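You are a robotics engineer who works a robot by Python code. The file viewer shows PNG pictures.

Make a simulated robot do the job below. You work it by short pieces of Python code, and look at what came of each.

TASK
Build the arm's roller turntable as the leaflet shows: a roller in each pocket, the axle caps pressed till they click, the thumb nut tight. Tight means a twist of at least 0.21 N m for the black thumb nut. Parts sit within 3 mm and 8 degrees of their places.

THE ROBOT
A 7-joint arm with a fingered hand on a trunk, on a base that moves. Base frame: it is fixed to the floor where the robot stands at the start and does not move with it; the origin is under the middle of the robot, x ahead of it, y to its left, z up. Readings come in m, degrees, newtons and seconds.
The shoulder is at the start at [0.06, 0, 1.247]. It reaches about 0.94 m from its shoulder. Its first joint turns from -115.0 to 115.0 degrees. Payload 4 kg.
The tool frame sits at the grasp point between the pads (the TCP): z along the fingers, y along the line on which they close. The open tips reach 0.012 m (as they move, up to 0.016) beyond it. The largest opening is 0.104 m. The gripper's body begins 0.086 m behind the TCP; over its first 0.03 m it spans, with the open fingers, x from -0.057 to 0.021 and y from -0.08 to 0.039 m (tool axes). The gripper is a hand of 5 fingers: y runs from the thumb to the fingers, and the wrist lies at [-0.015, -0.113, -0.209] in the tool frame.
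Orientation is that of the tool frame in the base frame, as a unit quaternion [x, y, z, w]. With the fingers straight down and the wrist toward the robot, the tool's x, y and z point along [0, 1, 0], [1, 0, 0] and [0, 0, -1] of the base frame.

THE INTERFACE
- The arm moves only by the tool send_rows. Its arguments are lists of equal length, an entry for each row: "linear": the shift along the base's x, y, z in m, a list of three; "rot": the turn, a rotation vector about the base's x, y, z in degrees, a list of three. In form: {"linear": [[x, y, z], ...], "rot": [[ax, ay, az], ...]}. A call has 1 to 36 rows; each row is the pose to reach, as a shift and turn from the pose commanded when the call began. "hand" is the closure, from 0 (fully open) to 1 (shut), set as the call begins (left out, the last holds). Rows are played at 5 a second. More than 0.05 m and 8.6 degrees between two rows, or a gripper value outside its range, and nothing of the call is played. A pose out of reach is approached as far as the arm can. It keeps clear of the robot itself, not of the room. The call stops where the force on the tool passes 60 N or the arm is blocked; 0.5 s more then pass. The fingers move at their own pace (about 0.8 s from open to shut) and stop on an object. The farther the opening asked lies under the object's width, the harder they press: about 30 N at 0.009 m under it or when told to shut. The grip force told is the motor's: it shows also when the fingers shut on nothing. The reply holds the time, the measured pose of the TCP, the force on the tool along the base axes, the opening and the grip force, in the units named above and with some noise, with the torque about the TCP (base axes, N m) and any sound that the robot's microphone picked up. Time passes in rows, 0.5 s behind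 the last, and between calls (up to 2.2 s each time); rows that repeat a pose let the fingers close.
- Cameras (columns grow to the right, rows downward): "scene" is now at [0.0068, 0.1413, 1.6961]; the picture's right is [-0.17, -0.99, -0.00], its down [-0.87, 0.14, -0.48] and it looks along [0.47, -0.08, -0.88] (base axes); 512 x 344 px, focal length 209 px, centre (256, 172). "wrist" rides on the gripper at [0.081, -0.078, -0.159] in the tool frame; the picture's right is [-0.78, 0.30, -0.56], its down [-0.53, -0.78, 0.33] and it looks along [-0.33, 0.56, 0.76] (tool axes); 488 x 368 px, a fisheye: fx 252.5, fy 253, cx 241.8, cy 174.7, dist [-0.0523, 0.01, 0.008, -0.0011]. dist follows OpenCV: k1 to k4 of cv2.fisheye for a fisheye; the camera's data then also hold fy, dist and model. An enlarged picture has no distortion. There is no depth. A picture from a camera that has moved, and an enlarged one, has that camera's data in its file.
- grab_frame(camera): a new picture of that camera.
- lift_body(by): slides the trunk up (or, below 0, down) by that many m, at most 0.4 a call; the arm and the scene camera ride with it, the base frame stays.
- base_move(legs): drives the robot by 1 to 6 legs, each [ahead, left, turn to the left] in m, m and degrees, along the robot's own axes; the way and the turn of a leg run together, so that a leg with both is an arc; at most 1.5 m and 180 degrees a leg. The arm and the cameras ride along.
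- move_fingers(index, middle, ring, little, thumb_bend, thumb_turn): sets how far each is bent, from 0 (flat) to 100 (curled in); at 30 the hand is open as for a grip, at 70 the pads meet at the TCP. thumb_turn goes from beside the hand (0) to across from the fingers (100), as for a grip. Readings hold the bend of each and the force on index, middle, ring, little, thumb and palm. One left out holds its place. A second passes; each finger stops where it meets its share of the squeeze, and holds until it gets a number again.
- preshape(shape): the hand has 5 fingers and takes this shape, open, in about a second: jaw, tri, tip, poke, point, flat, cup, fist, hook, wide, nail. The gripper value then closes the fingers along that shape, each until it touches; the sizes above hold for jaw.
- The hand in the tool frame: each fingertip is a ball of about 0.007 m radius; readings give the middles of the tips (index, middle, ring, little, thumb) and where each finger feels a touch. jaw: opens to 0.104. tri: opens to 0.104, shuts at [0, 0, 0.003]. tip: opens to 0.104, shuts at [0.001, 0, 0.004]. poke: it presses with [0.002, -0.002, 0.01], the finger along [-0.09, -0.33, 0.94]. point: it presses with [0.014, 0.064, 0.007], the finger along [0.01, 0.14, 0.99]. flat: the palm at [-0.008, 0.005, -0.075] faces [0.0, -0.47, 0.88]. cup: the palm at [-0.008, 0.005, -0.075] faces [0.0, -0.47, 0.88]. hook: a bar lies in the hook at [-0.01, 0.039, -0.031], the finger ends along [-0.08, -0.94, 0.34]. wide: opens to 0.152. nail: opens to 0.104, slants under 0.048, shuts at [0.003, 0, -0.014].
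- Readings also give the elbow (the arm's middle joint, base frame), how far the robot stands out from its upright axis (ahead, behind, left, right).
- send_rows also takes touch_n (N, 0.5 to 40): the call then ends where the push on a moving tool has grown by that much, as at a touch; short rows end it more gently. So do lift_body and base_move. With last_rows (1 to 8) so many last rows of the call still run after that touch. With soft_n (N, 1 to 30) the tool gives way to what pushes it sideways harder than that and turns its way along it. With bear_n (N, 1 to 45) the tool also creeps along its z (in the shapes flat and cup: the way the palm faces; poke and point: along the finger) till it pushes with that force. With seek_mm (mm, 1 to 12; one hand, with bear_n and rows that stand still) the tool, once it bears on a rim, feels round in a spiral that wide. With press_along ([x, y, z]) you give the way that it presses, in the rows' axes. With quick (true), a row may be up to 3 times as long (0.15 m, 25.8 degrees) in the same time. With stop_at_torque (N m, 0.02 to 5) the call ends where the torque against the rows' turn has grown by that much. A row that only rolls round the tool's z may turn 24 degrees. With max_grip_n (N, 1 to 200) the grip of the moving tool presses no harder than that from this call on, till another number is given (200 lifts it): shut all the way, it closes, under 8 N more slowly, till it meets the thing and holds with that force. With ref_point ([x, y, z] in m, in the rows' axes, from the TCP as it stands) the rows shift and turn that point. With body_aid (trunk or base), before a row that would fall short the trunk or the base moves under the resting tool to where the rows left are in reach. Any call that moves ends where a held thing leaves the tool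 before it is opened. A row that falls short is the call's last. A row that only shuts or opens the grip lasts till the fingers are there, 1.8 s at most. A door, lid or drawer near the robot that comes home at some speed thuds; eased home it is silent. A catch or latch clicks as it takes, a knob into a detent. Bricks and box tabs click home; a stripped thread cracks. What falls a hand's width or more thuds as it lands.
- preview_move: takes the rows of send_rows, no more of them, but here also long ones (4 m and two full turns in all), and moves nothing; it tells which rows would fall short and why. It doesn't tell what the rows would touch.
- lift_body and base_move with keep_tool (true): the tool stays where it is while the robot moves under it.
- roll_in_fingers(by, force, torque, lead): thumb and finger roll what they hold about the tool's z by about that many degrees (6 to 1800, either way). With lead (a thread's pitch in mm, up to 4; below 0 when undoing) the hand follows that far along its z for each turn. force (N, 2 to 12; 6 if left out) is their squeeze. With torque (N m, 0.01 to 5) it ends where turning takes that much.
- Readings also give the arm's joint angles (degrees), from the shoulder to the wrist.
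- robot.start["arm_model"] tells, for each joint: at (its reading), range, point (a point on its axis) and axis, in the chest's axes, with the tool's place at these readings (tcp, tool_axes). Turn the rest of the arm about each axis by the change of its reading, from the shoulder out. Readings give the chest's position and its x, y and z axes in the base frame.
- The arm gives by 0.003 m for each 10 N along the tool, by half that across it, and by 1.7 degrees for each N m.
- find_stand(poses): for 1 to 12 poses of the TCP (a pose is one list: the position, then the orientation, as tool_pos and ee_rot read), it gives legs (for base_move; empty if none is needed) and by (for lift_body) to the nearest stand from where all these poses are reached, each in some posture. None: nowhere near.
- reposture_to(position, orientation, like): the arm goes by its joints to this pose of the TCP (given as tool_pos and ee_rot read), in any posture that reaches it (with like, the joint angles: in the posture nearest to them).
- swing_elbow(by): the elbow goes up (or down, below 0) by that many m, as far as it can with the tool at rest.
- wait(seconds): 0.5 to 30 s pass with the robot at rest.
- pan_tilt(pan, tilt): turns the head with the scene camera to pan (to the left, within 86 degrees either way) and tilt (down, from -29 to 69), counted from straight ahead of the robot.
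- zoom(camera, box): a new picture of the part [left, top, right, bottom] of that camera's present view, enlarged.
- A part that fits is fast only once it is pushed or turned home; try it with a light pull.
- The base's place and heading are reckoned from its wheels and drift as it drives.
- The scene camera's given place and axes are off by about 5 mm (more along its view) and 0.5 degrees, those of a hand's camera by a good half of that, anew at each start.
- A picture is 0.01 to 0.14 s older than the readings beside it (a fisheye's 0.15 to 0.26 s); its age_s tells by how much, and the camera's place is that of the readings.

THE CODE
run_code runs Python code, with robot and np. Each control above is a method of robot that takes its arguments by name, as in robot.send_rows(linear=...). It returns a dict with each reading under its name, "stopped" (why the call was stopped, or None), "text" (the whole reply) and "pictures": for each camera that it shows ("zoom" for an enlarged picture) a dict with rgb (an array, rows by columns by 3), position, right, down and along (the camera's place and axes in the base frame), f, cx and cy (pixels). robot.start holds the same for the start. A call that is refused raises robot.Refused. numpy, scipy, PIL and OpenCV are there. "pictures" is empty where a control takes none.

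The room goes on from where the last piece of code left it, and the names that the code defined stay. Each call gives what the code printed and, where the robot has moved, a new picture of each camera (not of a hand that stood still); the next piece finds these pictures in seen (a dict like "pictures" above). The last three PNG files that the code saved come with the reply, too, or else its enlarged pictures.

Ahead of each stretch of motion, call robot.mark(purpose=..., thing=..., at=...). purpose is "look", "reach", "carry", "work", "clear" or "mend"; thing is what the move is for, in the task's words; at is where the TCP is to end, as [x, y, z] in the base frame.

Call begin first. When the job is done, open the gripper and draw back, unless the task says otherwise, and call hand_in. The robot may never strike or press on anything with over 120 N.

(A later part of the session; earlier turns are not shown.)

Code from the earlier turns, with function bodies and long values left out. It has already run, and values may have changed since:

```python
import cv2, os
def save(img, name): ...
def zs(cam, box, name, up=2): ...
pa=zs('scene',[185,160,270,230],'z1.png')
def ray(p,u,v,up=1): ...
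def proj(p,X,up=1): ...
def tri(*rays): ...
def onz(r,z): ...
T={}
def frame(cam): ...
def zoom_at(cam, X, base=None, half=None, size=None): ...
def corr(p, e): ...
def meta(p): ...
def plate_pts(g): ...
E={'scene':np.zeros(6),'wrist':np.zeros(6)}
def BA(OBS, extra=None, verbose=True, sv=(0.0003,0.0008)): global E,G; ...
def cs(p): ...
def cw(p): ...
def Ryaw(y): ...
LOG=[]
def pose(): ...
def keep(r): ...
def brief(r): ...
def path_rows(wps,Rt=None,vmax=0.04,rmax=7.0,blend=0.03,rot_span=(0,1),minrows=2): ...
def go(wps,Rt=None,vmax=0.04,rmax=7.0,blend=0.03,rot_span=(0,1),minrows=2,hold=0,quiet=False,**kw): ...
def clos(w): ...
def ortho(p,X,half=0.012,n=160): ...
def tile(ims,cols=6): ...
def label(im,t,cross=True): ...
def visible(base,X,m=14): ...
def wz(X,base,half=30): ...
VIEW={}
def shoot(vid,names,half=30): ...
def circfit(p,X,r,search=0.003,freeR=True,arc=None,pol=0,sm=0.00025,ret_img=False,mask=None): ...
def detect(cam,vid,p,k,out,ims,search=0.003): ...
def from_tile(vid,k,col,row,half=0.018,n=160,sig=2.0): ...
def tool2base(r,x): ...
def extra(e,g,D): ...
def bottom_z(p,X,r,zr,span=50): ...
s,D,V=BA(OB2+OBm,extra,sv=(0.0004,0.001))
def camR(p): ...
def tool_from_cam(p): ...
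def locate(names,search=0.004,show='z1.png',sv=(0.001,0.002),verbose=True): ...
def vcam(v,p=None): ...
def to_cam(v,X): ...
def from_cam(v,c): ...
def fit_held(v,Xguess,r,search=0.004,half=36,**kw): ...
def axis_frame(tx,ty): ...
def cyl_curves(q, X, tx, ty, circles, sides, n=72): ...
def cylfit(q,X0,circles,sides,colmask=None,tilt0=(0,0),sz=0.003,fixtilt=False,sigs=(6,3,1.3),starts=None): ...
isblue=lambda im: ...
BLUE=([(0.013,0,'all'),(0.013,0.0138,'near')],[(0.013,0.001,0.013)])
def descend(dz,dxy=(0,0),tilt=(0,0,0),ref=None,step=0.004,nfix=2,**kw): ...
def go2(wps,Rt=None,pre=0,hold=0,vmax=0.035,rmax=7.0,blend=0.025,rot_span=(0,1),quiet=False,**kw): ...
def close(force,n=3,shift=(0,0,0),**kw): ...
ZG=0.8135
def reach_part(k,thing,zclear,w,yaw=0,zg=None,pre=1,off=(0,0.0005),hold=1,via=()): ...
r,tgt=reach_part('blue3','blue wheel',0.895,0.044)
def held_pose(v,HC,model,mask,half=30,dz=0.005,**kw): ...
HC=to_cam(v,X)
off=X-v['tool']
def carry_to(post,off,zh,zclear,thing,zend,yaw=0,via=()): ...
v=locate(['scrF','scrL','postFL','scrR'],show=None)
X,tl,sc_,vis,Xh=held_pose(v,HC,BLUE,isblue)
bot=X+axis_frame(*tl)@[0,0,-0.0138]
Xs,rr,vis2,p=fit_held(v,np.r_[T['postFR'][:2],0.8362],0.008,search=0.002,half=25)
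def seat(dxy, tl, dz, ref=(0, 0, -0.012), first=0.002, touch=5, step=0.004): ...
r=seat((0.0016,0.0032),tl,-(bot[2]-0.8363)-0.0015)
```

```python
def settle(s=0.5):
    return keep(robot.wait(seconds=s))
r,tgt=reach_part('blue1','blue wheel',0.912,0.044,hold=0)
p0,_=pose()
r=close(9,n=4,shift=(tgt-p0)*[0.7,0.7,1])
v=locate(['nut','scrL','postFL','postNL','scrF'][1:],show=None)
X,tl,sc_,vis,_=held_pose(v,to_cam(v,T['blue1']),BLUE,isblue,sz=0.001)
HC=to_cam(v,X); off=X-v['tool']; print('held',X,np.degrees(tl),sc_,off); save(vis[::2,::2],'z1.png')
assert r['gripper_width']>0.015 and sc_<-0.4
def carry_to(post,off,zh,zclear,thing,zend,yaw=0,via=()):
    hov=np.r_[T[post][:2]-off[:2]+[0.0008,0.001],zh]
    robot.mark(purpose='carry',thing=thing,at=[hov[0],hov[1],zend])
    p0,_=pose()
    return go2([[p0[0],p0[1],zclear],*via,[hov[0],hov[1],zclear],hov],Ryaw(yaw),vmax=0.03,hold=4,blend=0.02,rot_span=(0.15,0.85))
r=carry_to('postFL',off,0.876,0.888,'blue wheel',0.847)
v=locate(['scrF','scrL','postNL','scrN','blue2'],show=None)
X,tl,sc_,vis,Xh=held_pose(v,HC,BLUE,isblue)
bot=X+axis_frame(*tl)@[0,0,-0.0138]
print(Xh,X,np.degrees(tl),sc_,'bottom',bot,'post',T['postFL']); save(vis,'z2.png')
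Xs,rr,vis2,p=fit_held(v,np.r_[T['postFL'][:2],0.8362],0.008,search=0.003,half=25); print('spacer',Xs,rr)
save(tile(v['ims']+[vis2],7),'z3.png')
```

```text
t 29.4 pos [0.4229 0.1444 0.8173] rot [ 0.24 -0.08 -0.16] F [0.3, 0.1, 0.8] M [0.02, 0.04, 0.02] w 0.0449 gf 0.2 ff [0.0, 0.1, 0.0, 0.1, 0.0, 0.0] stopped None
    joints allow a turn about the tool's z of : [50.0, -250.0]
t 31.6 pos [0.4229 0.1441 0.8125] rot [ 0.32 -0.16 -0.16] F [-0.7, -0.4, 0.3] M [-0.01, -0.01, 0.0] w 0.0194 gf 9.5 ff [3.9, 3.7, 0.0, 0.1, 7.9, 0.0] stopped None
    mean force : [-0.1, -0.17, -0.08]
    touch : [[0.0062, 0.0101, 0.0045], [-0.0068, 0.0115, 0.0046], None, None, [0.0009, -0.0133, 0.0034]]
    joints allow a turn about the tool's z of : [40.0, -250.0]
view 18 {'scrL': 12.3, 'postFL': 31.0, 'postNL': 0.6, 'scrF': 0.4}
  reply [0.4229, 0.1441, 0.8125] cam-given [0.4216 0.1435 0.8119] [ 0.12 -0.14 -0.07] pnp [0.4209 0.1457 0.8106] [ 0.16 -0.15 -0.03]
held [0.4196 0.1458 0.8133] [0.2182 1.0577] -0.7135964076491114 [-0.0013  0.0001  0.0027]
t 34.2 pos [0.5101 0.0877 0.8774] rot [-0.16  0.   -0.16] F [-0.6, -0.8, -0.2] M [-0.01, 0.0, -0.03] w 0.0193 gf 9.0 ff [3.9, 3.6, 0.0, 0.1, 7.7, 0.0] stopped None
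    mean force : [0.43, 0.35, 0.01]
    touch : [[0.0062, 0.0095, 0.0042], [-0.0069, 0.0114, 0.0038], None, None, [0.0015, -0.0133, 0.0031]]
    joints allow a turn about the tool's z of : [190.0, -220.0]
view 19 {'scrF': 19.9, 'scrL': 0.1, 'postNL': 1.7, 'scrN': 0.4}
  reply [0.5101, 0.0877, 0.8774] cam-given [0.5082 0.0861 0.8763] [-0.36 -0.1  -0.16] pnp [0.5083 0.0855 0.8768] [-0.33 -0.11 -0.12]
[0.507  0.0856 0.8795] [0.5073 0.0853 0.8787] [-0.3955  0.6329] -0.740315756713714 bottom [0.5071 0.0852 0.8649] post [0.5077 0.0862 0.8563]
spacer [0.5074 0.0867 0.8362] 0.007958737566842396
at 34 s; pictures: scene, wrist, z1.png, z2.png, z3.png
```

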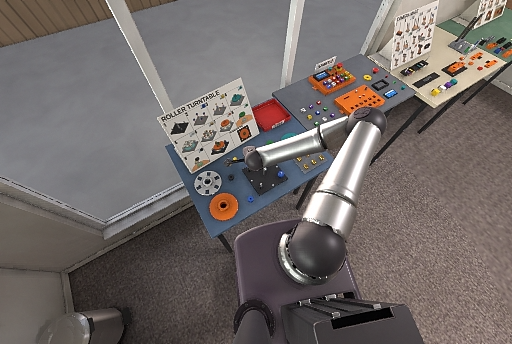

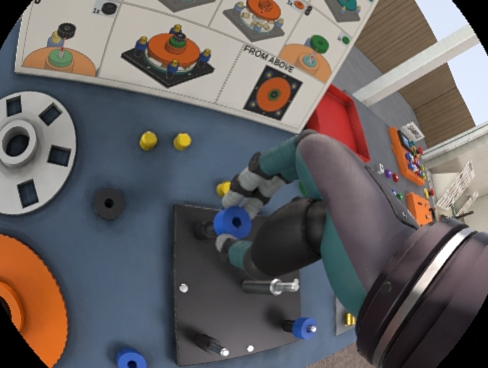

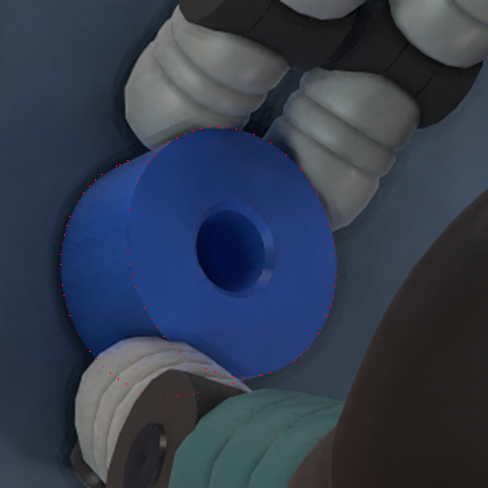

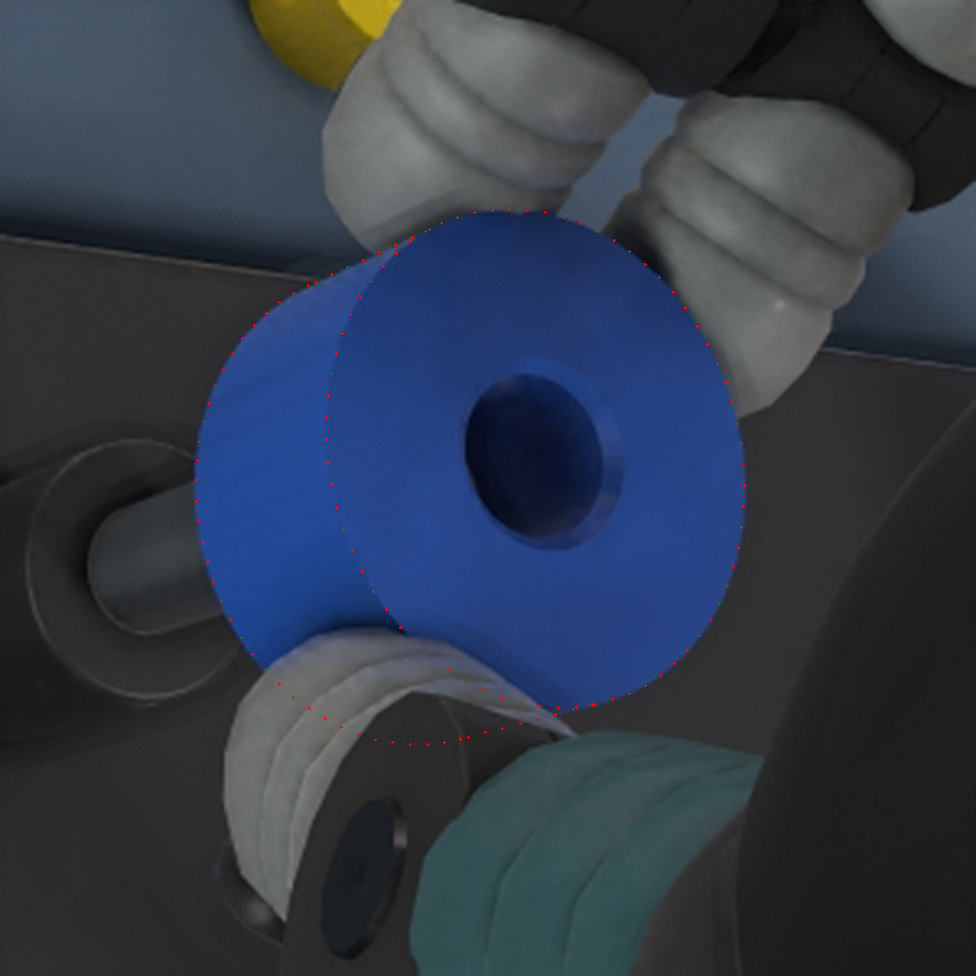

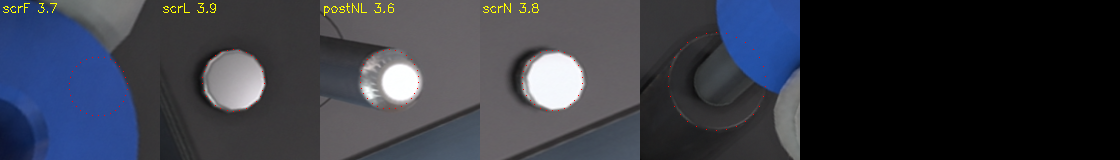

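```python
from matplotlib.path import Path as MPath
```

```text
Traceback (most recent call last):
  File "code26", line 2, in <module>
    from matplotlib.path import Path as MPath
ModuleNotFoundError: No module named 'matplotlib'
at 34 s; pictures: none, as the robot has not moved
```

```python
HANDPOLY=np.array([(205,215),(220,170),(255,138),(305,122),(350,140),(420,205),(488,205),(488,368),(350,368),(315,275),(255,292),(205,272)],np.float32)
def visible(base,X,m=14):
    uv=proj(base,X)[0]; H,W=base['rgb'].shape[:2]
    if cv2.pointPolygonTest(HANDPOLY,(float(uv[0]),float(uv[1])),False)>=0: return False
    return m<uv[0]<W-m and m<uv[1]<H-m and np.hypot(uv[0]-base['cx'],uv[1]-base['cy'])<270
robot.mark(purpose='carry',thing='blue wheel',at=[0.5105,0.089,0.847])
r=seat((0.0004,0.0013),tl,-(bot[2]-0.8363)-0.002)
p=zs('wrist',[175,160,285,290],'z3.png',up=1)
```

```text
t 36.7 pos [0.5103 0.0869 0.8455] rot [ 0.24 -0.73  0.4 ] F [0.8, -1.3, 1.4] M [0.02, -0.03, 0.02] w 0.0195 gf 8.9 ff [4.0, 4.4, 0.1, 0.0, 8.0, 0.0] stopped None
    touch : [[0.0061, 0.0108, 0.0042], [-0.0075, 0.0114, 0.0038], None, None, [0.0007, -0.0128, 0.0032]]
    joints allow a turn about the tool's z of : [160.0, -220.0]
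at 37 s; pictures: scene, wrist, z3.png
```

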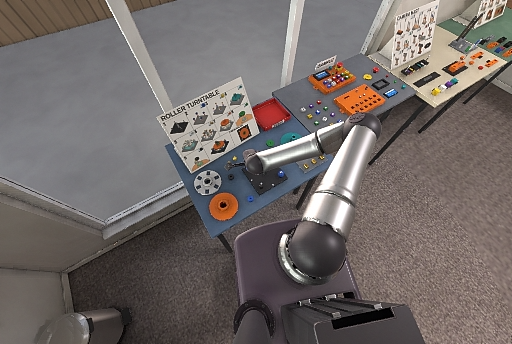

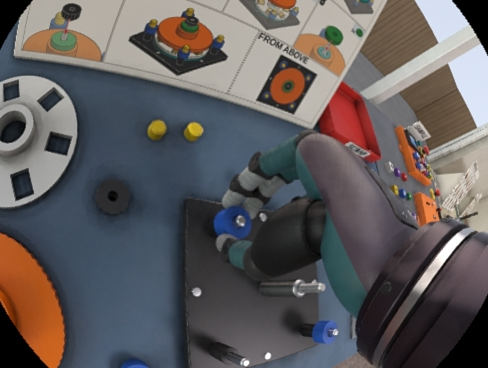

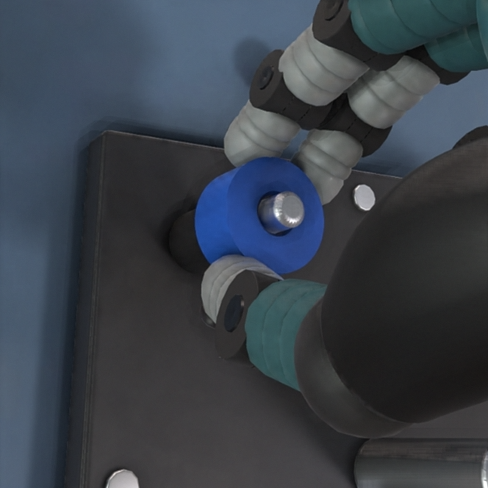

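```python
r,tgt=reach_part('blue2','blue wheel',0.89,0.044,hold=0)
p0,_=pose()
r=close(9,n=4,shift=(tgt-p0)*[0.7,0.7,1])
assert r['gripper_width']>0.015
HC=np.array(HC)
r=carry_to('postNL',np.array([-0.0013,0,0.002]),0.876,0.886,'blue wheel',0.847)
v=locate(['scrF','scrL','postFL','scrN','scrR'],show=None)
X,tl,sc_,vis,Xh=held_pose(v,HC,BLUE,isblue)
bot=X+axis_frame(*tl)@[0,0,-0.0138]
print(Xh,X,np.degrees(tl),sc_,'bottom',bot,'post',T['postNL']); save(vis,'z2.png')
Xs,rr,vis2,p=fit_held(v,np.r_[T['postNL'][:2],0.8362],0.008,search=0.003,half=25); print('spacer',Xs,rr)
save(tile(v['ims']+[vis2],7),'z3.png')
```

```text
t 40.3 pos [0.3567 0.102  0.8172] rot [-0.24 -0.08  0.08] F [0.1, -1.0, 0.4] M [0.01, 0.02, 0.01] w 0.0451 gf 0.0 ff [0.0, 0.0, 0.0, 0.0, 0.0, 0.0] stopped None
    joints allow a turn about the tool's z of : [30.0, -280.0]
t 41.7 pos [0.359  0.1008 0.8131] rot [-0.24 -0.08  0.08] F [0.0, 0.4, 0.8] M [0.03, 0.0, 0.01] w 0.0206 gf 7.9 ff [0.4, 0.4, 0.0, 0.0, 0.9, 0.0] stopped None
    mean force : [0.0, -0.05, 0.2]
    touch : [[0.0074, 0.0094, 0.0034], [-0.0056, 0.0076, 0.0045], None, None, [0.0001, -0.0153, 0.0035]]
    joints allow a turn about the tool's z of : [30.0, -280.0]
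t 44.0 pos [0.4099 0.0445 0.8762] rot [ 0.24  0.08 -0.32] F [0.1, 0.0, -0.1] M [0.03, 0.01, 0.02] w 0.0196 gf 9.1 ff [3.7, 4.4, 0.1, 0.0, 7.7, 0.0] stopped None
    mean force : [0.1, -0.03, 0.02]
    touch : [[0.0068, 0.0108, 0.0039], [-0.0064, 0.0088, 0.0041], None, None, [-0.0001, -0.0138, 0.0029]]
    joints allow a turn about the tool's z of : [160.0, -250.0]
view 20 {'scrF': 0.2, 'scrL': 0.3, 'postFL': 0.3}
  reply [0.4099, 0.0445, 0.8762] cam-given [0.4083 0.0435 0.8763] [ 0.18  0.12 -0.43] pnp [0.4085 0.044  0.877 ] [ 0.2   0.07 -0.41]
[0.4072 0.0441 0.8797] [0.4068 0.0455 0.8788] [0.6279 1.1759] -0.7783634060709413 bottom [0.4065 0.0456 0.865 ] post [0.4059 0.0439 0.8563]
spacer [0.4057 0.0445 0.8362] 0.007927323949272525
at 44 s; pictures: scene, wrist, z2.png, z3.png
```

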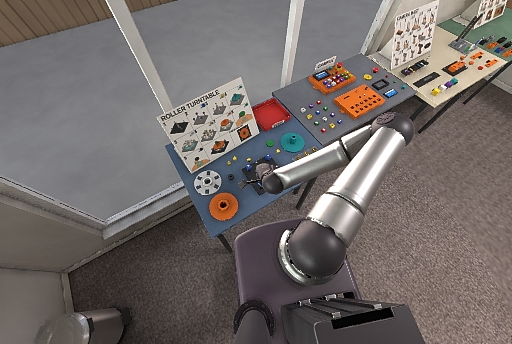

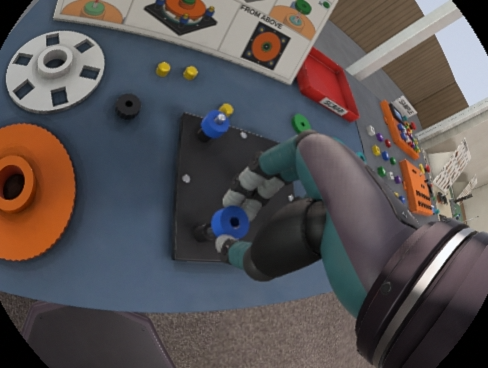

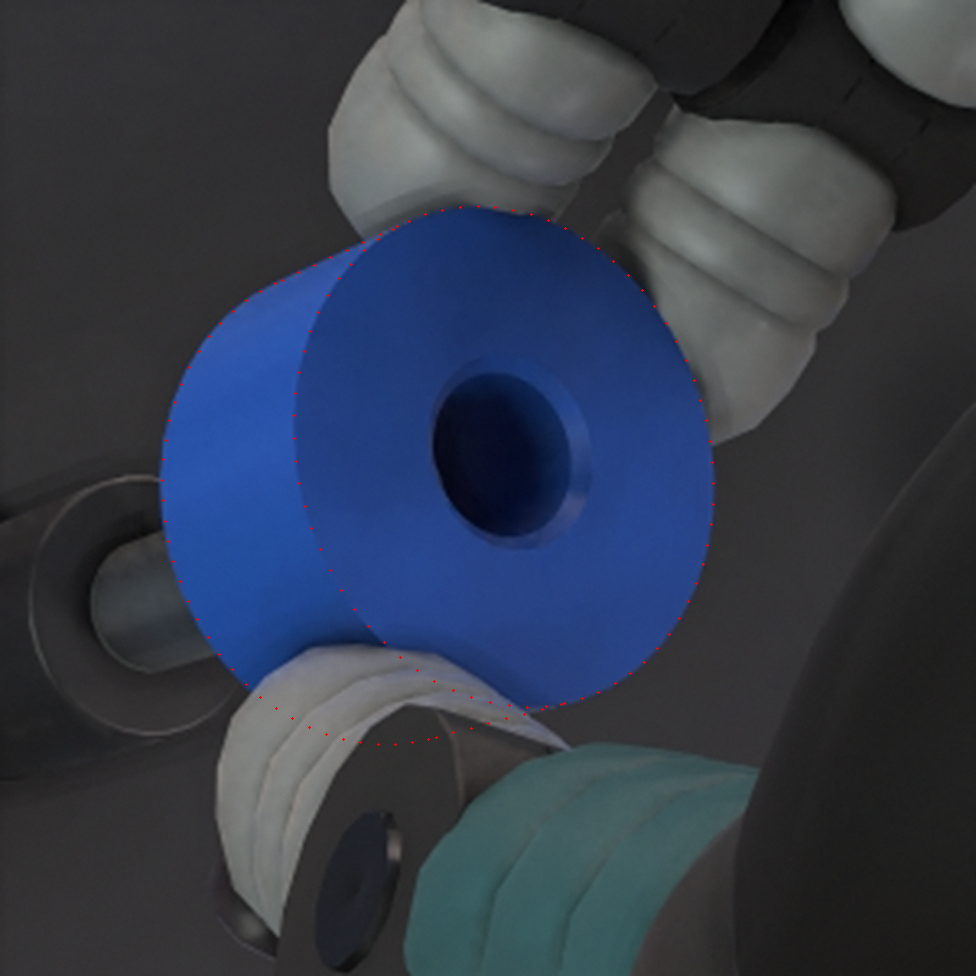

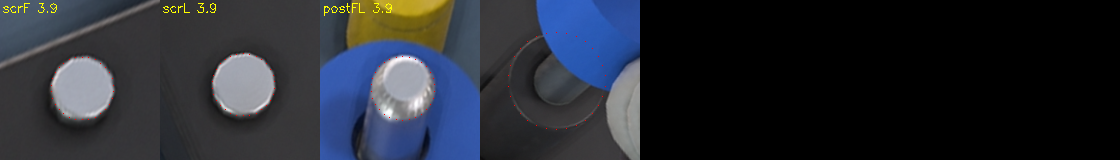

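```python
V20=v
T['white']=np.array([0.476,0.288,0.822]); T['orange']=onz(ray(cs(pa),470,441,2),0.826)
print(T['orange'], onz(ray(cs(pa),315,210,2),0.822))
Z20={k:zoom_at('wrist',T[k],vcam(v),half=h) for k,h in [('white',55),('orange',60),('nut',22),('y1',25),('y2',25)]}
robot.mark(purpose='carry',thing='blue wheel',at=[0.409,0.0433,0.847])
r=seat((-0.0007,-0.0012),tl,-(bot[2]-0.8363)-0.002)
p=zs('wrist',[175,160,285,290],'z3.png',up=1)
save(tile([Z20['white']['rgb'],Z20['orange']['rgb'],Z20['nut']['rgb'],Z20['y1']['rgb']],2),'z2.png')
```

```text
[0.3465 0.2249 0.826 ] [0.4767 0.288  0.822 ]
t 46.5 pos [0.4083 0.0436 0.846 ] rot [-0.32 -0.97 -0.49] F [-0.3, -2.1, 2.5] M [-0.02, -0.01, 0.0] w 0.0196 gf 9.0 ff [3.5, 5.6, 0.0, 0.1, 8.3, 0.0] stopped None
    touch : [[0.0065, 0.0104, 0.0037], [-0.007, 0.0092, 0.004], None, None, [0.0, -0.0135, 0.0022]]
    joints allow a turn about the tool's z of : [50.0, -250.0]
at 46 s; pictures: scene, wrist, z3.png, z2.png
```

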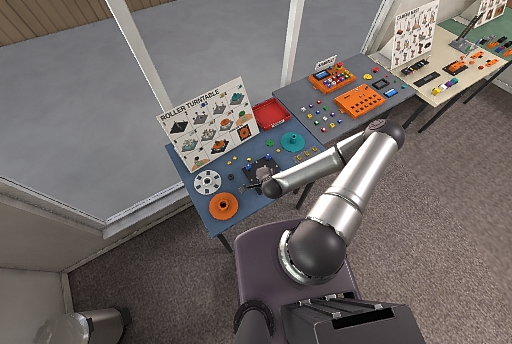

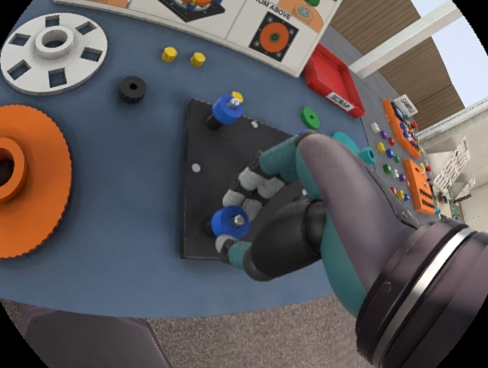

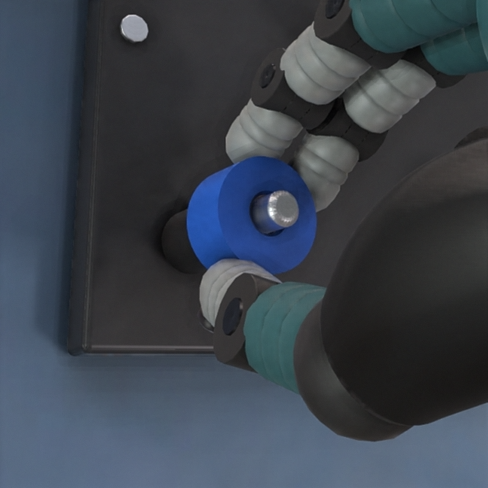

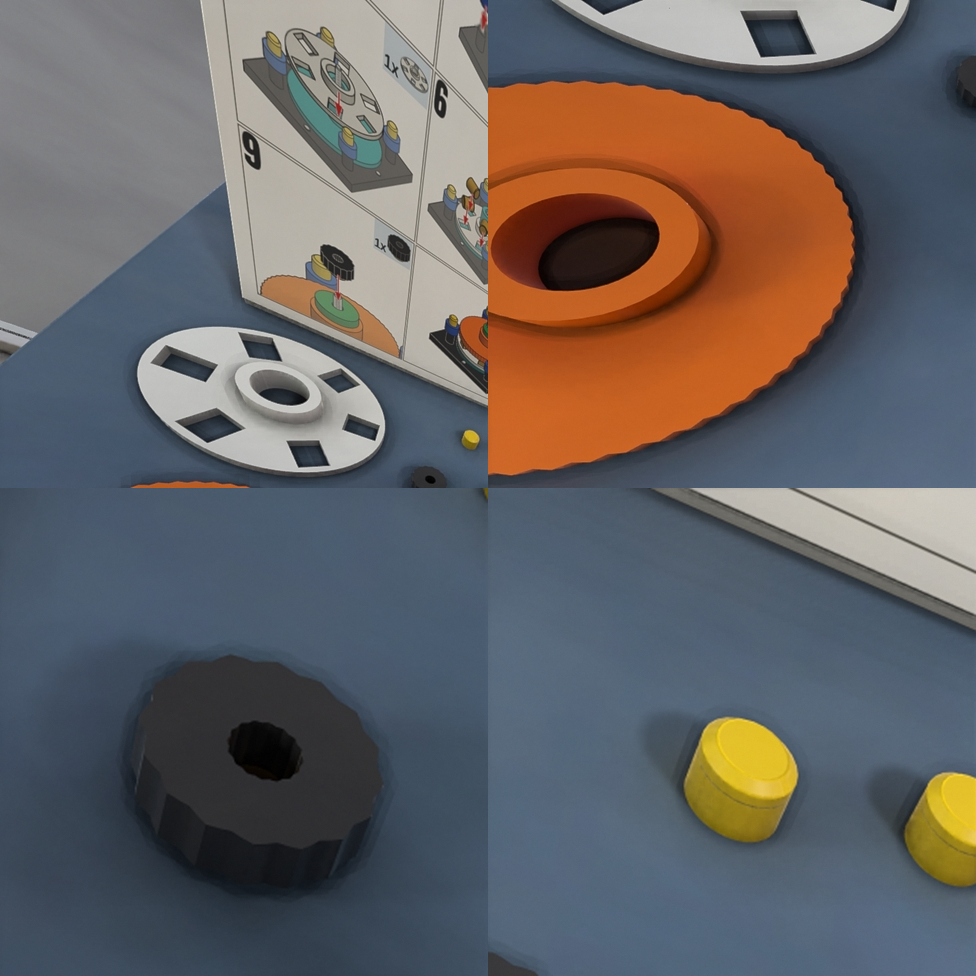

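```python
isyel=lambda im:(im[...,0]>1.6*im[...,2])&(im[...,1]>1.35*im[...,2])&(im[...,0]>60)
ZT=0.8022
ims=[]
for k in ['y4','y3','y2']:
    q=corr(VIEW[1]['z'][k],E['wrist']+V[('wrist',1)])
    X8,r8,vis=circfit(q,np.r_[T[k][:2],0.8134],0.008,search=0.002,sm=0.00015); ims.append(vis)
    X6,r6,vis=circfit(q,np.r_[T[k][:2],0.815],0.0063,search=0.001,sm=0.00015); ims.append(vis)
    z6=q['position'][2]+(0.815-q['position'][2])*np.linalg.norm((X8-q['position'])[:2])/np.linalg.norm((X6-q['position'])[:2])
    print(k,X8,r8,X6,r6,z6,bottom_z(q,X8,r8,(0.795,0.812)))
save(tile(ims,6),'z1.png')
```

```text
y4 [ 0.5966 -0.0804  0.8134] 0.00794222372829006 [ 0.5971 -0.081   0.815 ] 0.00636447163004607 0.8159099770689396 [(np.float64(0.8025), np.float64(1.0)), (np.float64(0.8105), np.float64(0.26))]
y3 [0.5686 0.0756 0.8134] 0.007946948368298061 [0.569  0.0762 0.815 ] 0.006281395626604172 0.8160066238848592 [(np.float64(0.8025), np.float64(1.0)), (np.float64(0.8104), np.float64(0.36))]
y2 [0.5888 0.1441 0.8134] 0.007969001105725583 [0.589  0.1444 0.815 ] 0.006178876647724782 0.8154077186651174 [(np.float64(0.8026), np.float64(1.0))]
at 46 s; pictures: z1.png
```

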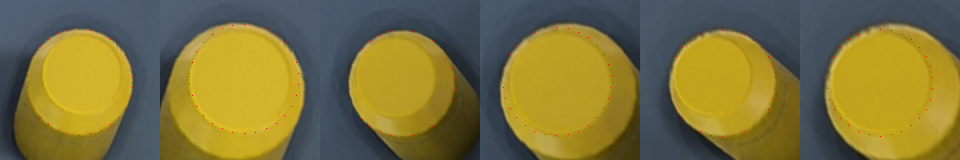

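```python
CAP=([(0.0064,0,'all'),(0.008,0.002,'all'),(0.008,0.013,'near')],[(0.008,0.003,0.012)])
for k in ['y1','y2']:
    X8,r8,vis=circfit(vcam(V20,Z20[k]),np.r_[T[k][:2],0.8133],0.008,search=0.003,sm=0.00015); print(k,T[k],X8,r8)
T['y1']=np.array([0.5647,0.176,0.8153]); T['y2']=np.array([0.5888,0.1441,0.8153]); T['y3']=np.array([0.5686,0.0756,0.8153]); T['y4']=np.array([0.5966,-0.0804,0.8153])
p0,_=pose()
tgt=np.r_[T['y2'][:2]+[0.0,0.0005],ZG]
robot.mark(purpose='clear',thing='blue wheel',at=[p0[0],p0[1],0.89])
r=go2([[p0[0],p0[1],0.885],[p0[0]+0.03,p0[1]+0.035,0.895]],Ryaw(0),pre=1,hand=clos(0.042),quiet=True) if False else None
r,tgt=reach_part('y2','yellow axle cap',0.895,0.038,hold=0,off=(-0.0005,0.0005),via=[[0.45,0.10,0.90]])
p0,_=pose()
r=close(10,n=6,shift=(tgt-p0)*[0.7,0.7,1])
b,_=frame('wrist'); v=locate(['scrL','postNL','scrF','postFL'],show=None)
X,tl,sc_,vis,_=held_pose(v,to_cam(v,T['y2']),CAP,isyel,sz=0.001,half=24)
HCc=to_cam(v,X); off=X-v['tool']; print('held',X,np.degrees(tl),sc_,off); save(vis,'z1.png'); print(r['fingertips'])
```

```text
y1 [0.5649 0.176  0.8139] [0.5648 0.1761 0.8133] 0.00794821058906396
y2 [0.5893 0.1444 0.8139] [0.5885 0.1446 0.8133] 0.007976374869254196
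t 50.5 pos [0.5878 0.1461 0.8163] rot [0.   0.   0.16] F [0.2, -0.3, 0.2] M [-0.01, -0.04, -0.03] w 0.0389 gf 0.1 ff [0.0, 0.0, 0.0, 0.0, 0.0, 0.0] stopped None
    joints allow a turn about the tool's z of : [210.0, -190.0]
t 52.3 pos [0.5882 0.1458 0.8131] rot [ 0.08 -0.08  0.16] F [0.4, -0.8, 0.0] M [-0.04, 0.02, 0.03] w 0.0088 gf 10.0 ff [5.2, 2.6, 0.0, 0.0, 7.0, 0.0] stopped None
    mean force : [0.02, -0.07, 0.05]
    touch : [[0.007, 0.008, 0.0036], [-0.0055, 0.005, 0.0047], None, None, [0.0005, -0.0061, 0.0034]]
    joints allow a turn about the tool's z of : [210.0, -190.0]
view 21 {'scrF': 0.4, 'postFL': 1.0}
  reply [0.5882, 0.1458, 0.8131] cam-given [0.588  0.1444 0.8117] [-0.06 -0.11  0.03] pnp [0.5873 0.1441 0.814 ] [-0.05 -0.11  0.06]
held [0.587  0.1464 0.8148] [-1.548  1.533] -0.6742704678392464 [-0.0003  0.0023  0.0008]
[[0.0096, 0.0126, 0.0041], [-0.009, 0.0068, 0.0027], [-0.024, -0.0065, -0.0573], [-0.0354, -0.0073, -0.064], [0.0001, -0.0103, 0.0012]]
at 52 s; pictures: scene, wrist, z1.png
```

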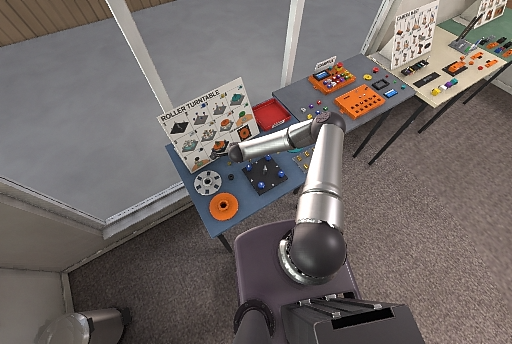

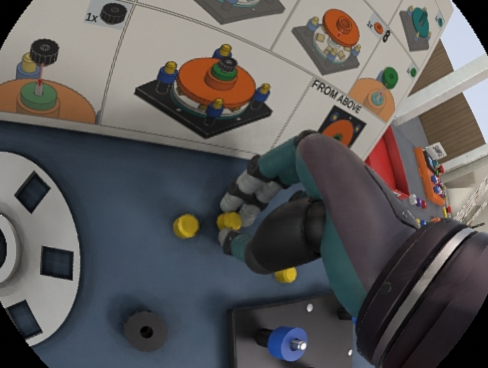

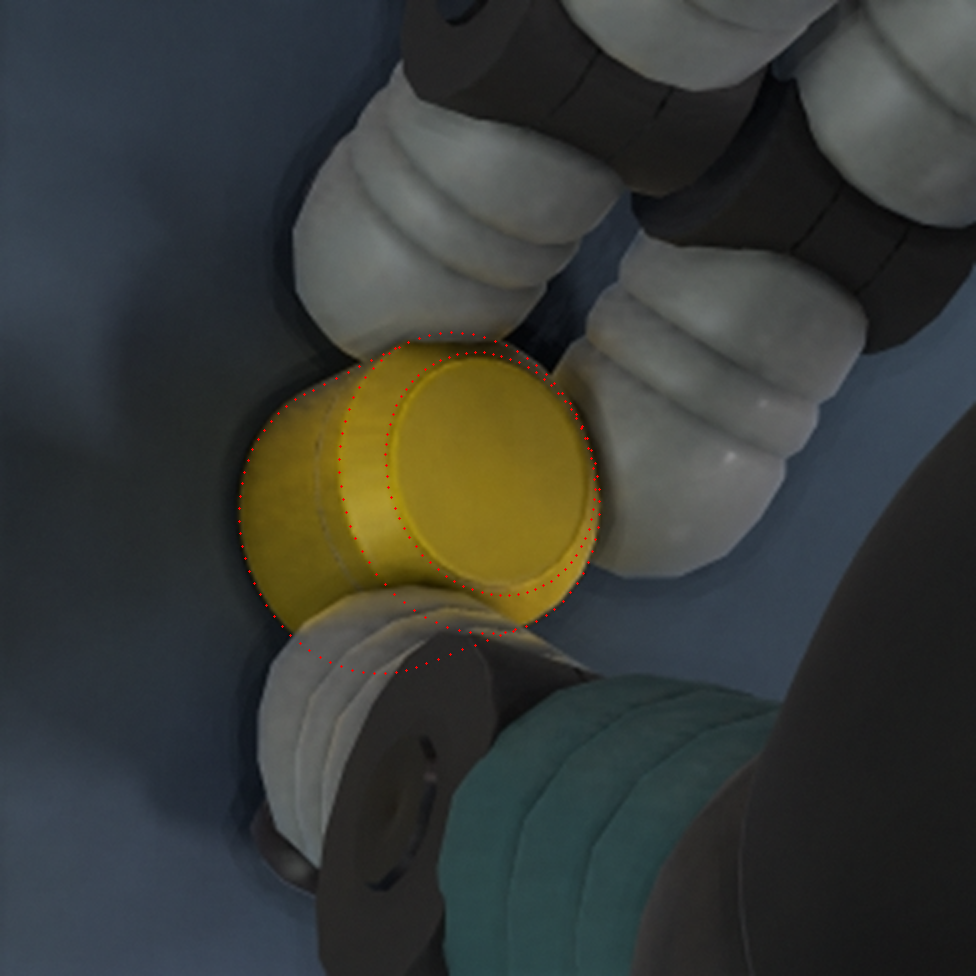

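```python
CAP=([(0.0060,0,'all'),(0.008,0.002,'all'),(0.008,0.013,'near')],[(0.008,0.003,0.012)])
def cap_check(post,HCc,names):
    v=locate(names,show=None)
    X,tl,sc_,vis,Xh=held_pose(v,HCc,CAP,isyel,half=26,dz=0.008,sz=0.0015)
    bot=X+axis_frame(*tl)@[0,0,-0.013]
    print('pred',Xh,'fit',X,np.degrees(tl),sc_,'bottom',bot,'post',T[post]); save(vis,'z2.png')
    Xs,rr,vis2,p=fit_held(v,np.r_[T[post][:2],0.850],0.013,search=0.003,half=30,mask=lambda im:~(cv2.dilate(isblue(im).astype(np.uint8),np.ones((9,9)))>0)); print('wheel',Xs,rr)
    save(tile(v['ims']+[vis2],7),'z3.png')
    return v,X,tl,bot,Xs
r=carry_to('postNL',off,0.877,0.897,'yellow axle cap',0.862)
v,X,tl,bot,Xs=cap_check('postNL',HCc,['scrF','scrL','postFL','scrN','scrR'])
```

```text
t 56.0 pos [0.4063 0.042  0.8769] rot [ 0.08 -0.08  0.16] F [0.7, -0.2, 0.6] M [0.01, -0.01, 0.01] w 0.0068 gf 10.1 ff [7.7, 3.0, 0.0, 0.0, 7.9, 0.0] stopped None
    mean force : [0.09, 0.25, -0.22]
    touch : [[0.0063, 0.008, 0.0041], [-0.0048, 0.0043, 0.0037], None, None, [0.0003, -0.006, 0.0024]]
    joints allow a turn about the tool's z of : [160.0, -250.0]
view 22 {'scrF': 0.2, 'scrL': 0.1, 'postFL': 0.3}
  reply [0.4063, 0.042, 0.8769] cam-given [0.4062 0.0409 0.8777] [-0.09 -0.09  0.14] pnp [0.4063 0.0403 0.8775] [-0.1  -0.08  0.13]
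pred [0.406  0.0426 0.8783] fit [0.4079 0.0422 0.8776] [-0.2446  4.787 ] -0.669991738334151 bottom [0.4068 0.0422 0.8646] post [0.4059 0.0439 0.8563]
wheel [0.4055 0.0444 0.85  ] 0.01292822694750631
at 56 s; pictures: scene, wrist, z2.png, z3.png
```

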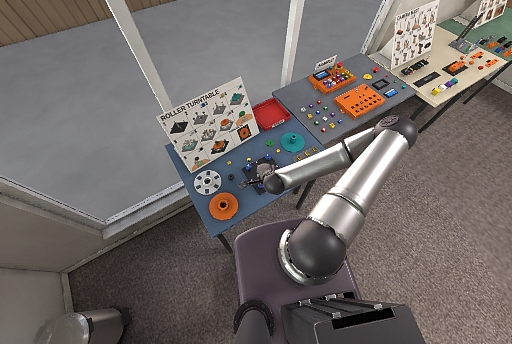

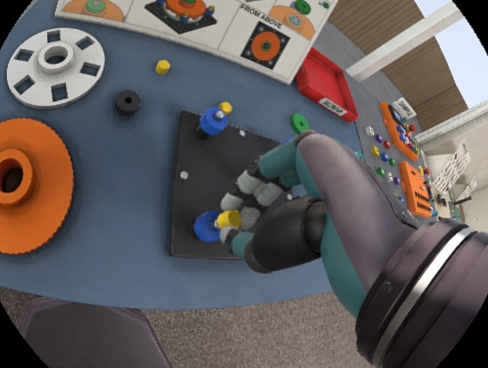

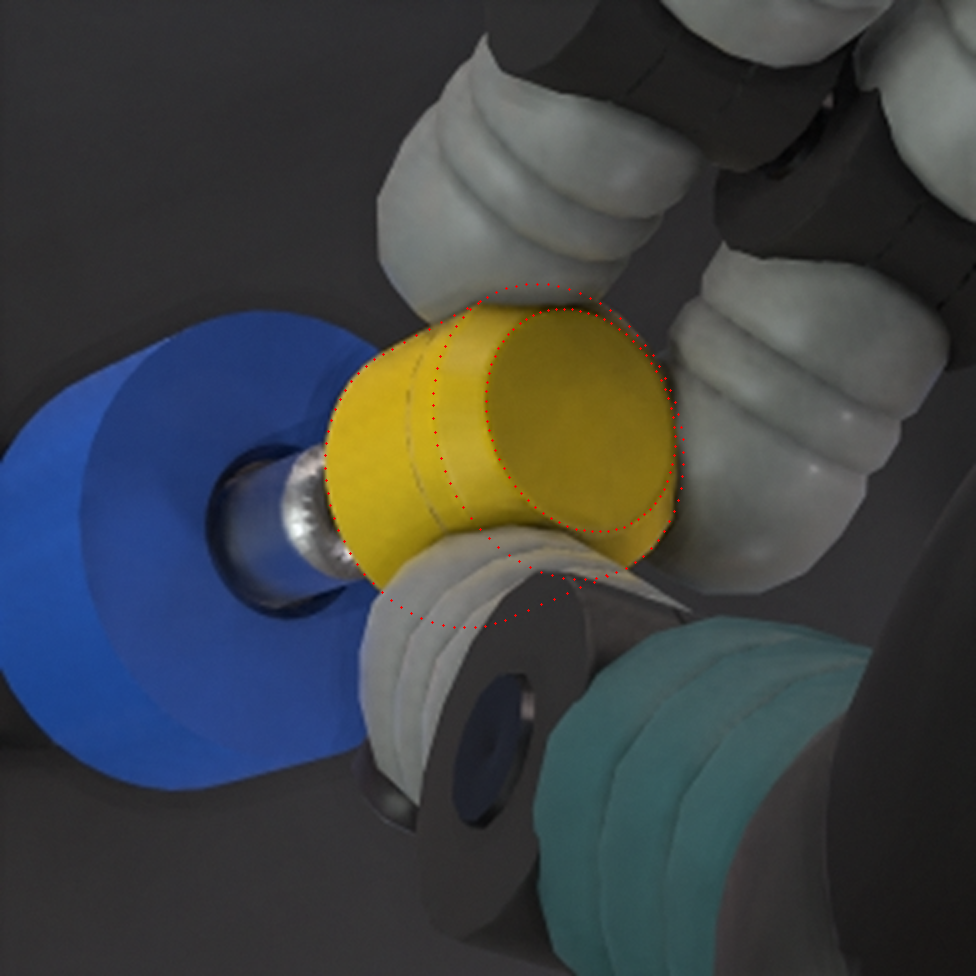

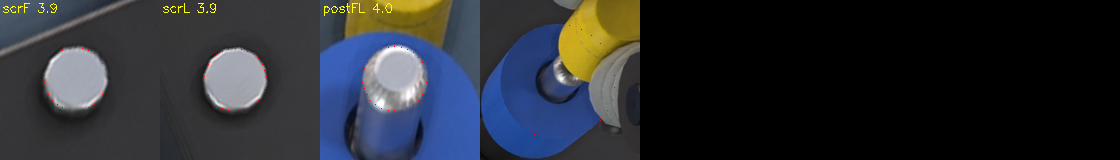

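```python
robot.mark(purpose='carry',thing='yellow axle cap',at=[0.405,0.044,0.863])
ref=bot-v['tool']
r=seat((-0.0011,0.002),tl,-(bot[2]-0.8503)-0.001,ref=ref,touch=5,step=0.002,first=0.001)
print(r['text'])
p=zs('wrist',[195,190,265,260],'z3.png',up=2)
```

```text
t 58.5 pos [0.4055 0.0421 0.8618] rot [ 0.   -4.86  0.08] F [0.4, -1.1, 1.1] M [-0.01, -0.01, 0.02] w 0.007 gf 10.3 ff [7.8, 3.8, 0.0, 0.1, 8.3, 0.0] stopped None
    touch : [[0.0059, 0.0081, 0.0039], [-0.005, 0.0031, 0.0061], None, None, [0.0008, -0.0061, 0.0039]]
    joints allow a turn about the tool's z of : [40.0, -260.0]
time_s: 58.5
tool_pos: [0.4055, 0.0421, 0.8618]
ee_rot: [0.706, 0.707, 0.03, 0.03]
ft_force: [0.4, -1.1, 1.1]
moment: [-0.01, -0.01, 0.02]
gripper_width: 0.007
gripper_force: 10.3
shape: tri
bend: [66.0, 70.0, 100.0, 100.0, 66.0, 100.0]
finger forces: [7.8, 3.8, 0.0, 0.1, 8.3, 0.0]
fingertips: [[0.0088, 0.0121, 0.0037], [-0.0089, 0.0068, 0.0039], [-0.0251, -0.0043, -0.0665], [-0.0368, -0.0047, -0.0713], [-0.0012, -0.0113, 0.0014]]
touch: [[0.0059, 0.0081, 0.0039], [-0.005, 0.0031, 0.0061], -, -, [0.0008, -0.0061, 0.0039]]
joint angles: [50.4, 89.6, 44.8, 132.5, 10.0, -67.8, -66.3]
elbow: [0.2846, -0.27, 1.2455]
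joints allow a turn about the tool's z of: [40.0, -260.0]
trunk travel left (down, up): [-0.823, 0.167]
robot x, y, heading: [0.0024, 0.0007, 0.1]
stands out: [0.45, 0.276, 0.276, 0.348]
chest position: [0.0025, -0.0018, 1.2444]
chest axes: [[1.0, 0.0, -0.0013], [0.0, 1.0, 0.0002], [0.0013, -0.0002, 1.0]]
head pan, tilt: [-9.5, 61.3]
at 59 s; pictures: scene, wrist, z3.png
```

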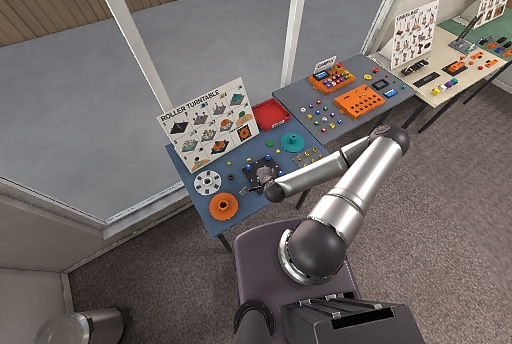

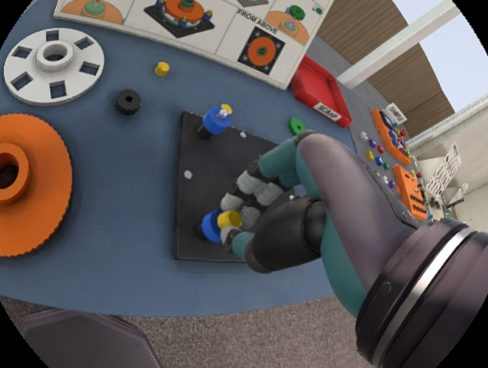

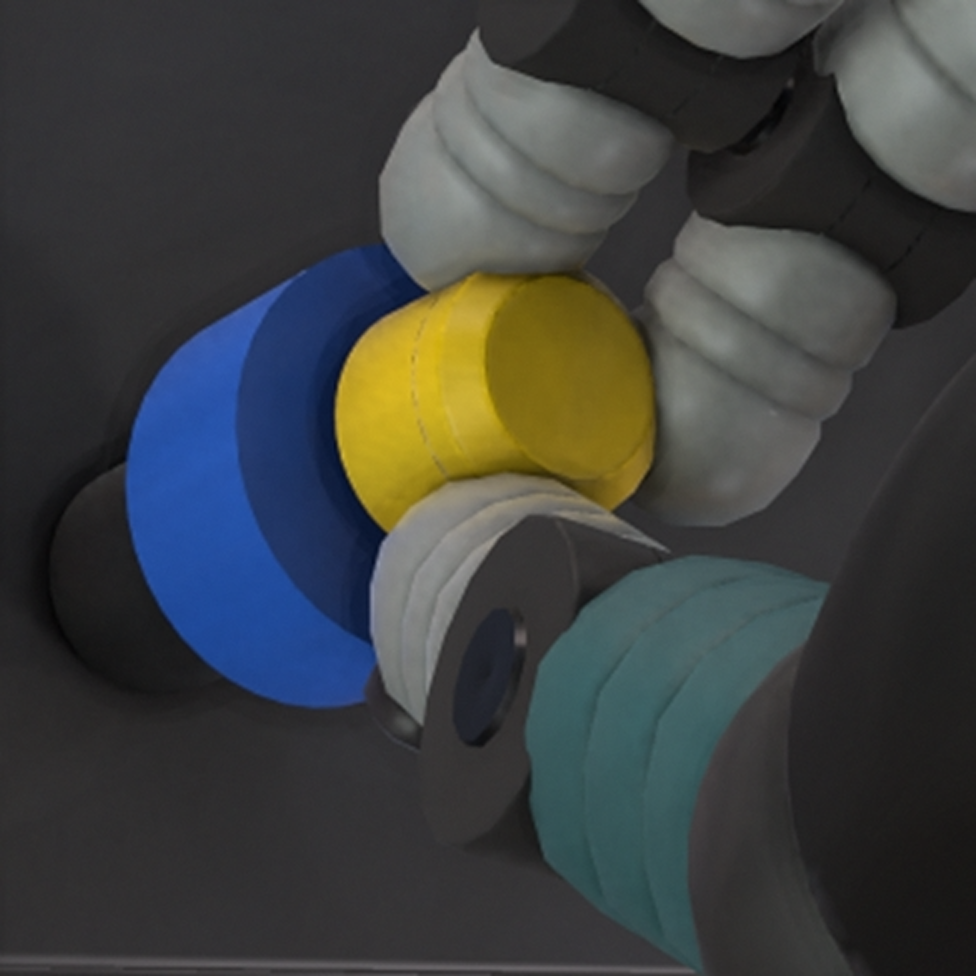

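```python
v=locate(['scrF','scrL','postFL'],show=None)
X,tl2,sc_,vis,Xh=held_pose(v,HCc,CAP,isyel,half=26,dz=0.008,sz=0.002); print(Xh,X,np.degrees(tl2),sc_)
robot.mark(purpose='work',thing='yellow axle cap',at=[0.4055,0.0425,0.860])
r=keep(robot.send_rows(linear=[[0,0.0005,0]]*8,rot=[[0,0,0]]*8,hand=1.0,max_grip_n=22,bear_n=16,press_along=[0,0,-1])); print(r['text'])
v=locate(['scrF','scrL','postFL'],show=None)
X,tl2,sc_,vis,Xh=held_pose(v,HCc,CAP,isyel,half=26,dz=0.008,sz=0.003); print(Xh,X,np.degrees(tl2),sc_); save(vis,'z2.png')
```

```text
view 23 {'scrF': 0.2, 'scrL': 0.3, 'postFL': 0.2}
  reply [0.4055, 0.0421, 0.8618] cam-given [0.4051 0.0422 0.8628] [ 0.02 -4.83  0.19] pnp [0.4051 0.0417 0.8638] [-0.   -4.87  0.17]
[0.4047 0.044  0.8646] [0.407  0.0431 0.8637] [0.7833 0.6589] -0.686644522658833
time_s: 60.8
tool_pos: [0.4018, 0.0451, 0.8577]
ee_rot: [0.703, 0.709, 0.035, 0.03]
ft_force: [-7.1, -0.1, 15.4]
mean force: [-5.91, -4.68, 13.9]
moment: [0.03, -0.17, -0.02]
gripper_width: 0.0039
gripper_force: 22.0
shape: tri
bend: [64.0, 75.0, 100.0, 100.0, 67.0, 100.0]
finger forces: [22.8, 9.1, 0.0, 0.0, 21.1, 0.0]
fingertips: [[0.0082, 0.0142, 0.0048], [-0.0104, -0.0071, -0.0034], [-0.0251, -0.0043, -0.0665], [-0.0368, -0.0047, -0.0713], [0.001, -0.007, 0.0011]]
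touch: [[0.0063, 0.0136, 0.0097], [-0.0054, 0.0009, -0.0023], -, -, [-0.0002, -0.004, 0.0017]]
joint angles: [50.2, 90.5, 43.8, 132.1, 8.3, -67.9, -65.6]
elbow: [0.2836, -0.2674, 1.2419]
joints allow a turn about the tool's z of: [40.0, -270.0]
trunk travel left (down, up): [-0.823, 0.167]
robot x, y, heading: [0.0024, 0.0008, 0.1]
stands out: [0.442, 0.276, 0.276, 0.348]
chest position: [-0.0012, -0.0004, 1.2437]
chest axes: [[1.0, 0.0004, 0.0004], [-0.0004, 1.0, 0.0003], [-0.0004, -0.0003, 1.0]]
head pan, tilt: [-9.5, 61.3]
heard: snap
view 24 {'scrF': 0.1, 'scrL': 0.1, 'postFL': 0.1}
  reply [0.4018, 0.0451, 0.8577] cam-given [0.401  0.0443 0.8569] [ 0.32 -5.21  0.43] pnp [0.4018 0.0428 0.8581] [ 0.31 -5.24  0.43]
[0.4014 0.0451 0.8588] [0.4048 0.0473 0.8584] [ 39.8993 -50.658 ] -0.4259458613039879
at 61 s; pictures: scene, wrist, z2.png
```

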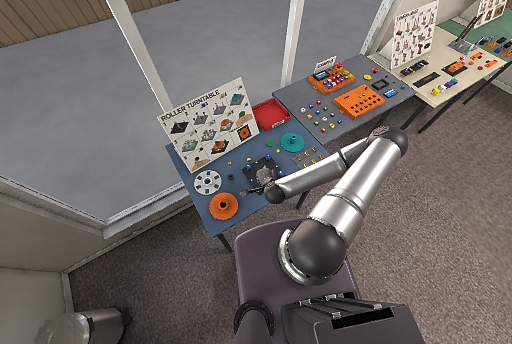

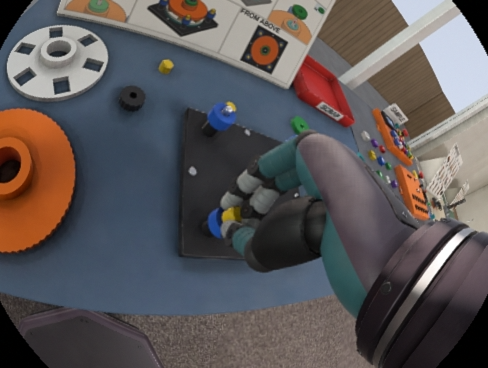

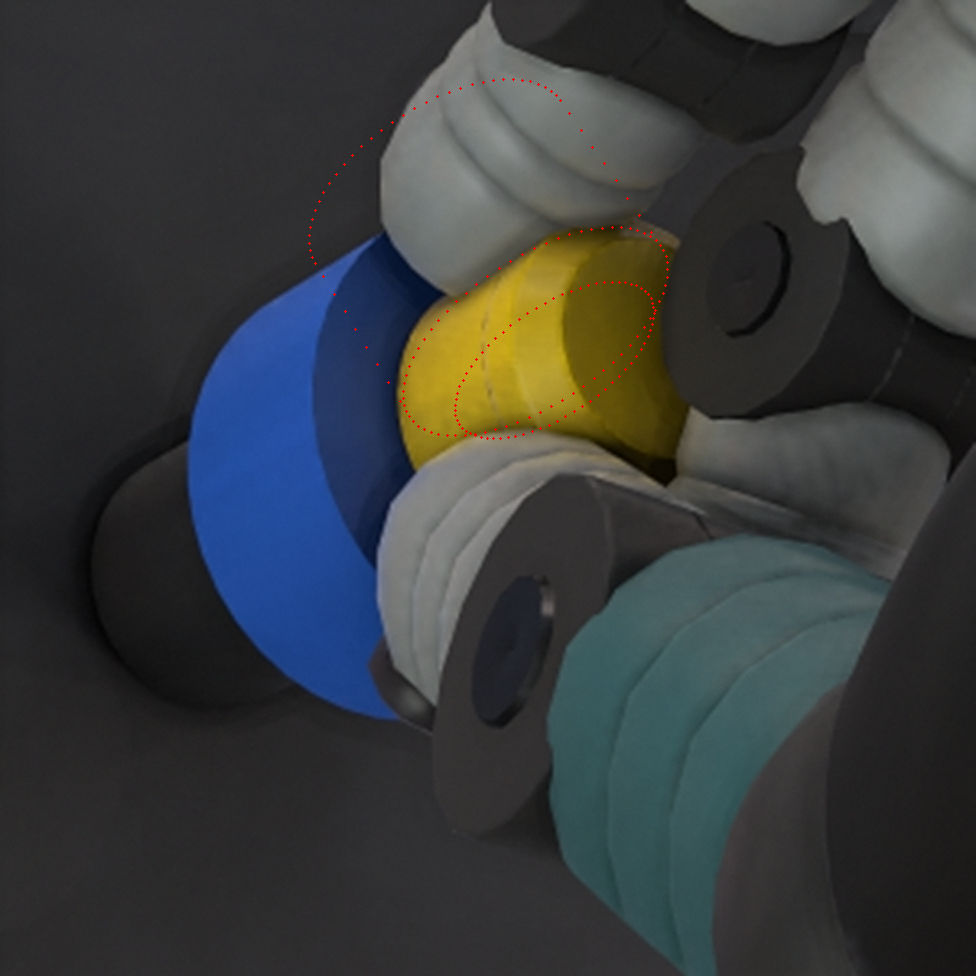

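```python
robot.mark(purpose='work',thing='yellow axle cap',at=[0.404,0.044,0.864])
r=keep(robot.send_rows(linear=[[0.001,0.0,0]]*7,rot=[[0,0,0]]*7,hand=1.0,max_grip_n=14,bear_n=3,press_along=[0,0,1])); print(r['text'])
p=zs('wrist',[195,190,265,260],'z3.png',up=2)
```

```text
time_s: 62.9
tool_pos: [0.4065, 0.0444, 0.8689]
ee_rot: [0.705, 0.708, 0.031, 0.03]
ft_force: [-0.5, -0.2, 3.4]
mean force: [-4.02, -0.15, 1.52]
moment: [0.04, -0.01, 0.01]
gripper_width: 0.0033
gripper_force: 6.6
shape: tri
bend: [70.0, 73.0, 100.0, 100.0, 73.0, 100.0]
finger forces: [2.4, 3.9, 0.0, 0.0, 0.1, 0.1]
fingertips: [[0.0091, 0.0078, 0.0034], [-0.009, -0.0009, -0.0001], [-0.0259, -0.0054, -0.0634], [-0.0359, -0.0068, -0.0682], [0.0016, -0.0034, -0.0004]]
touch: [[0.0048, 0.0056, 0.007], [-0.0057, 0.0031, 0.0032], -, -, -]
joint angles: [50.0, 88.2, 45.3, 133.1, 11.0, -67.6, -65.8]
elbow: [0.2855, -0.2682, 1.2553]
joints allow a turn about the tool's z of: [50.0, -260.0]
trunk travel left (down, up): [-0.823, 0.167]
robot x, y, heading: [0.0025, 0.0007, 0.1]
stands out: [0.448, 0.276, 0.276, 0.346]
chest position: [0.001, -0.0008, 1.2438]
chest axes: [[1.0, 0.0001, -0.001], [-0.0001, 1.0, 0.0], [0.001, 0.0, 1.0]]
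head pan, tilt: [-9.5, 61.3]
heard: pop
at 63 s; pictures: scene, wrist, z3.png
```

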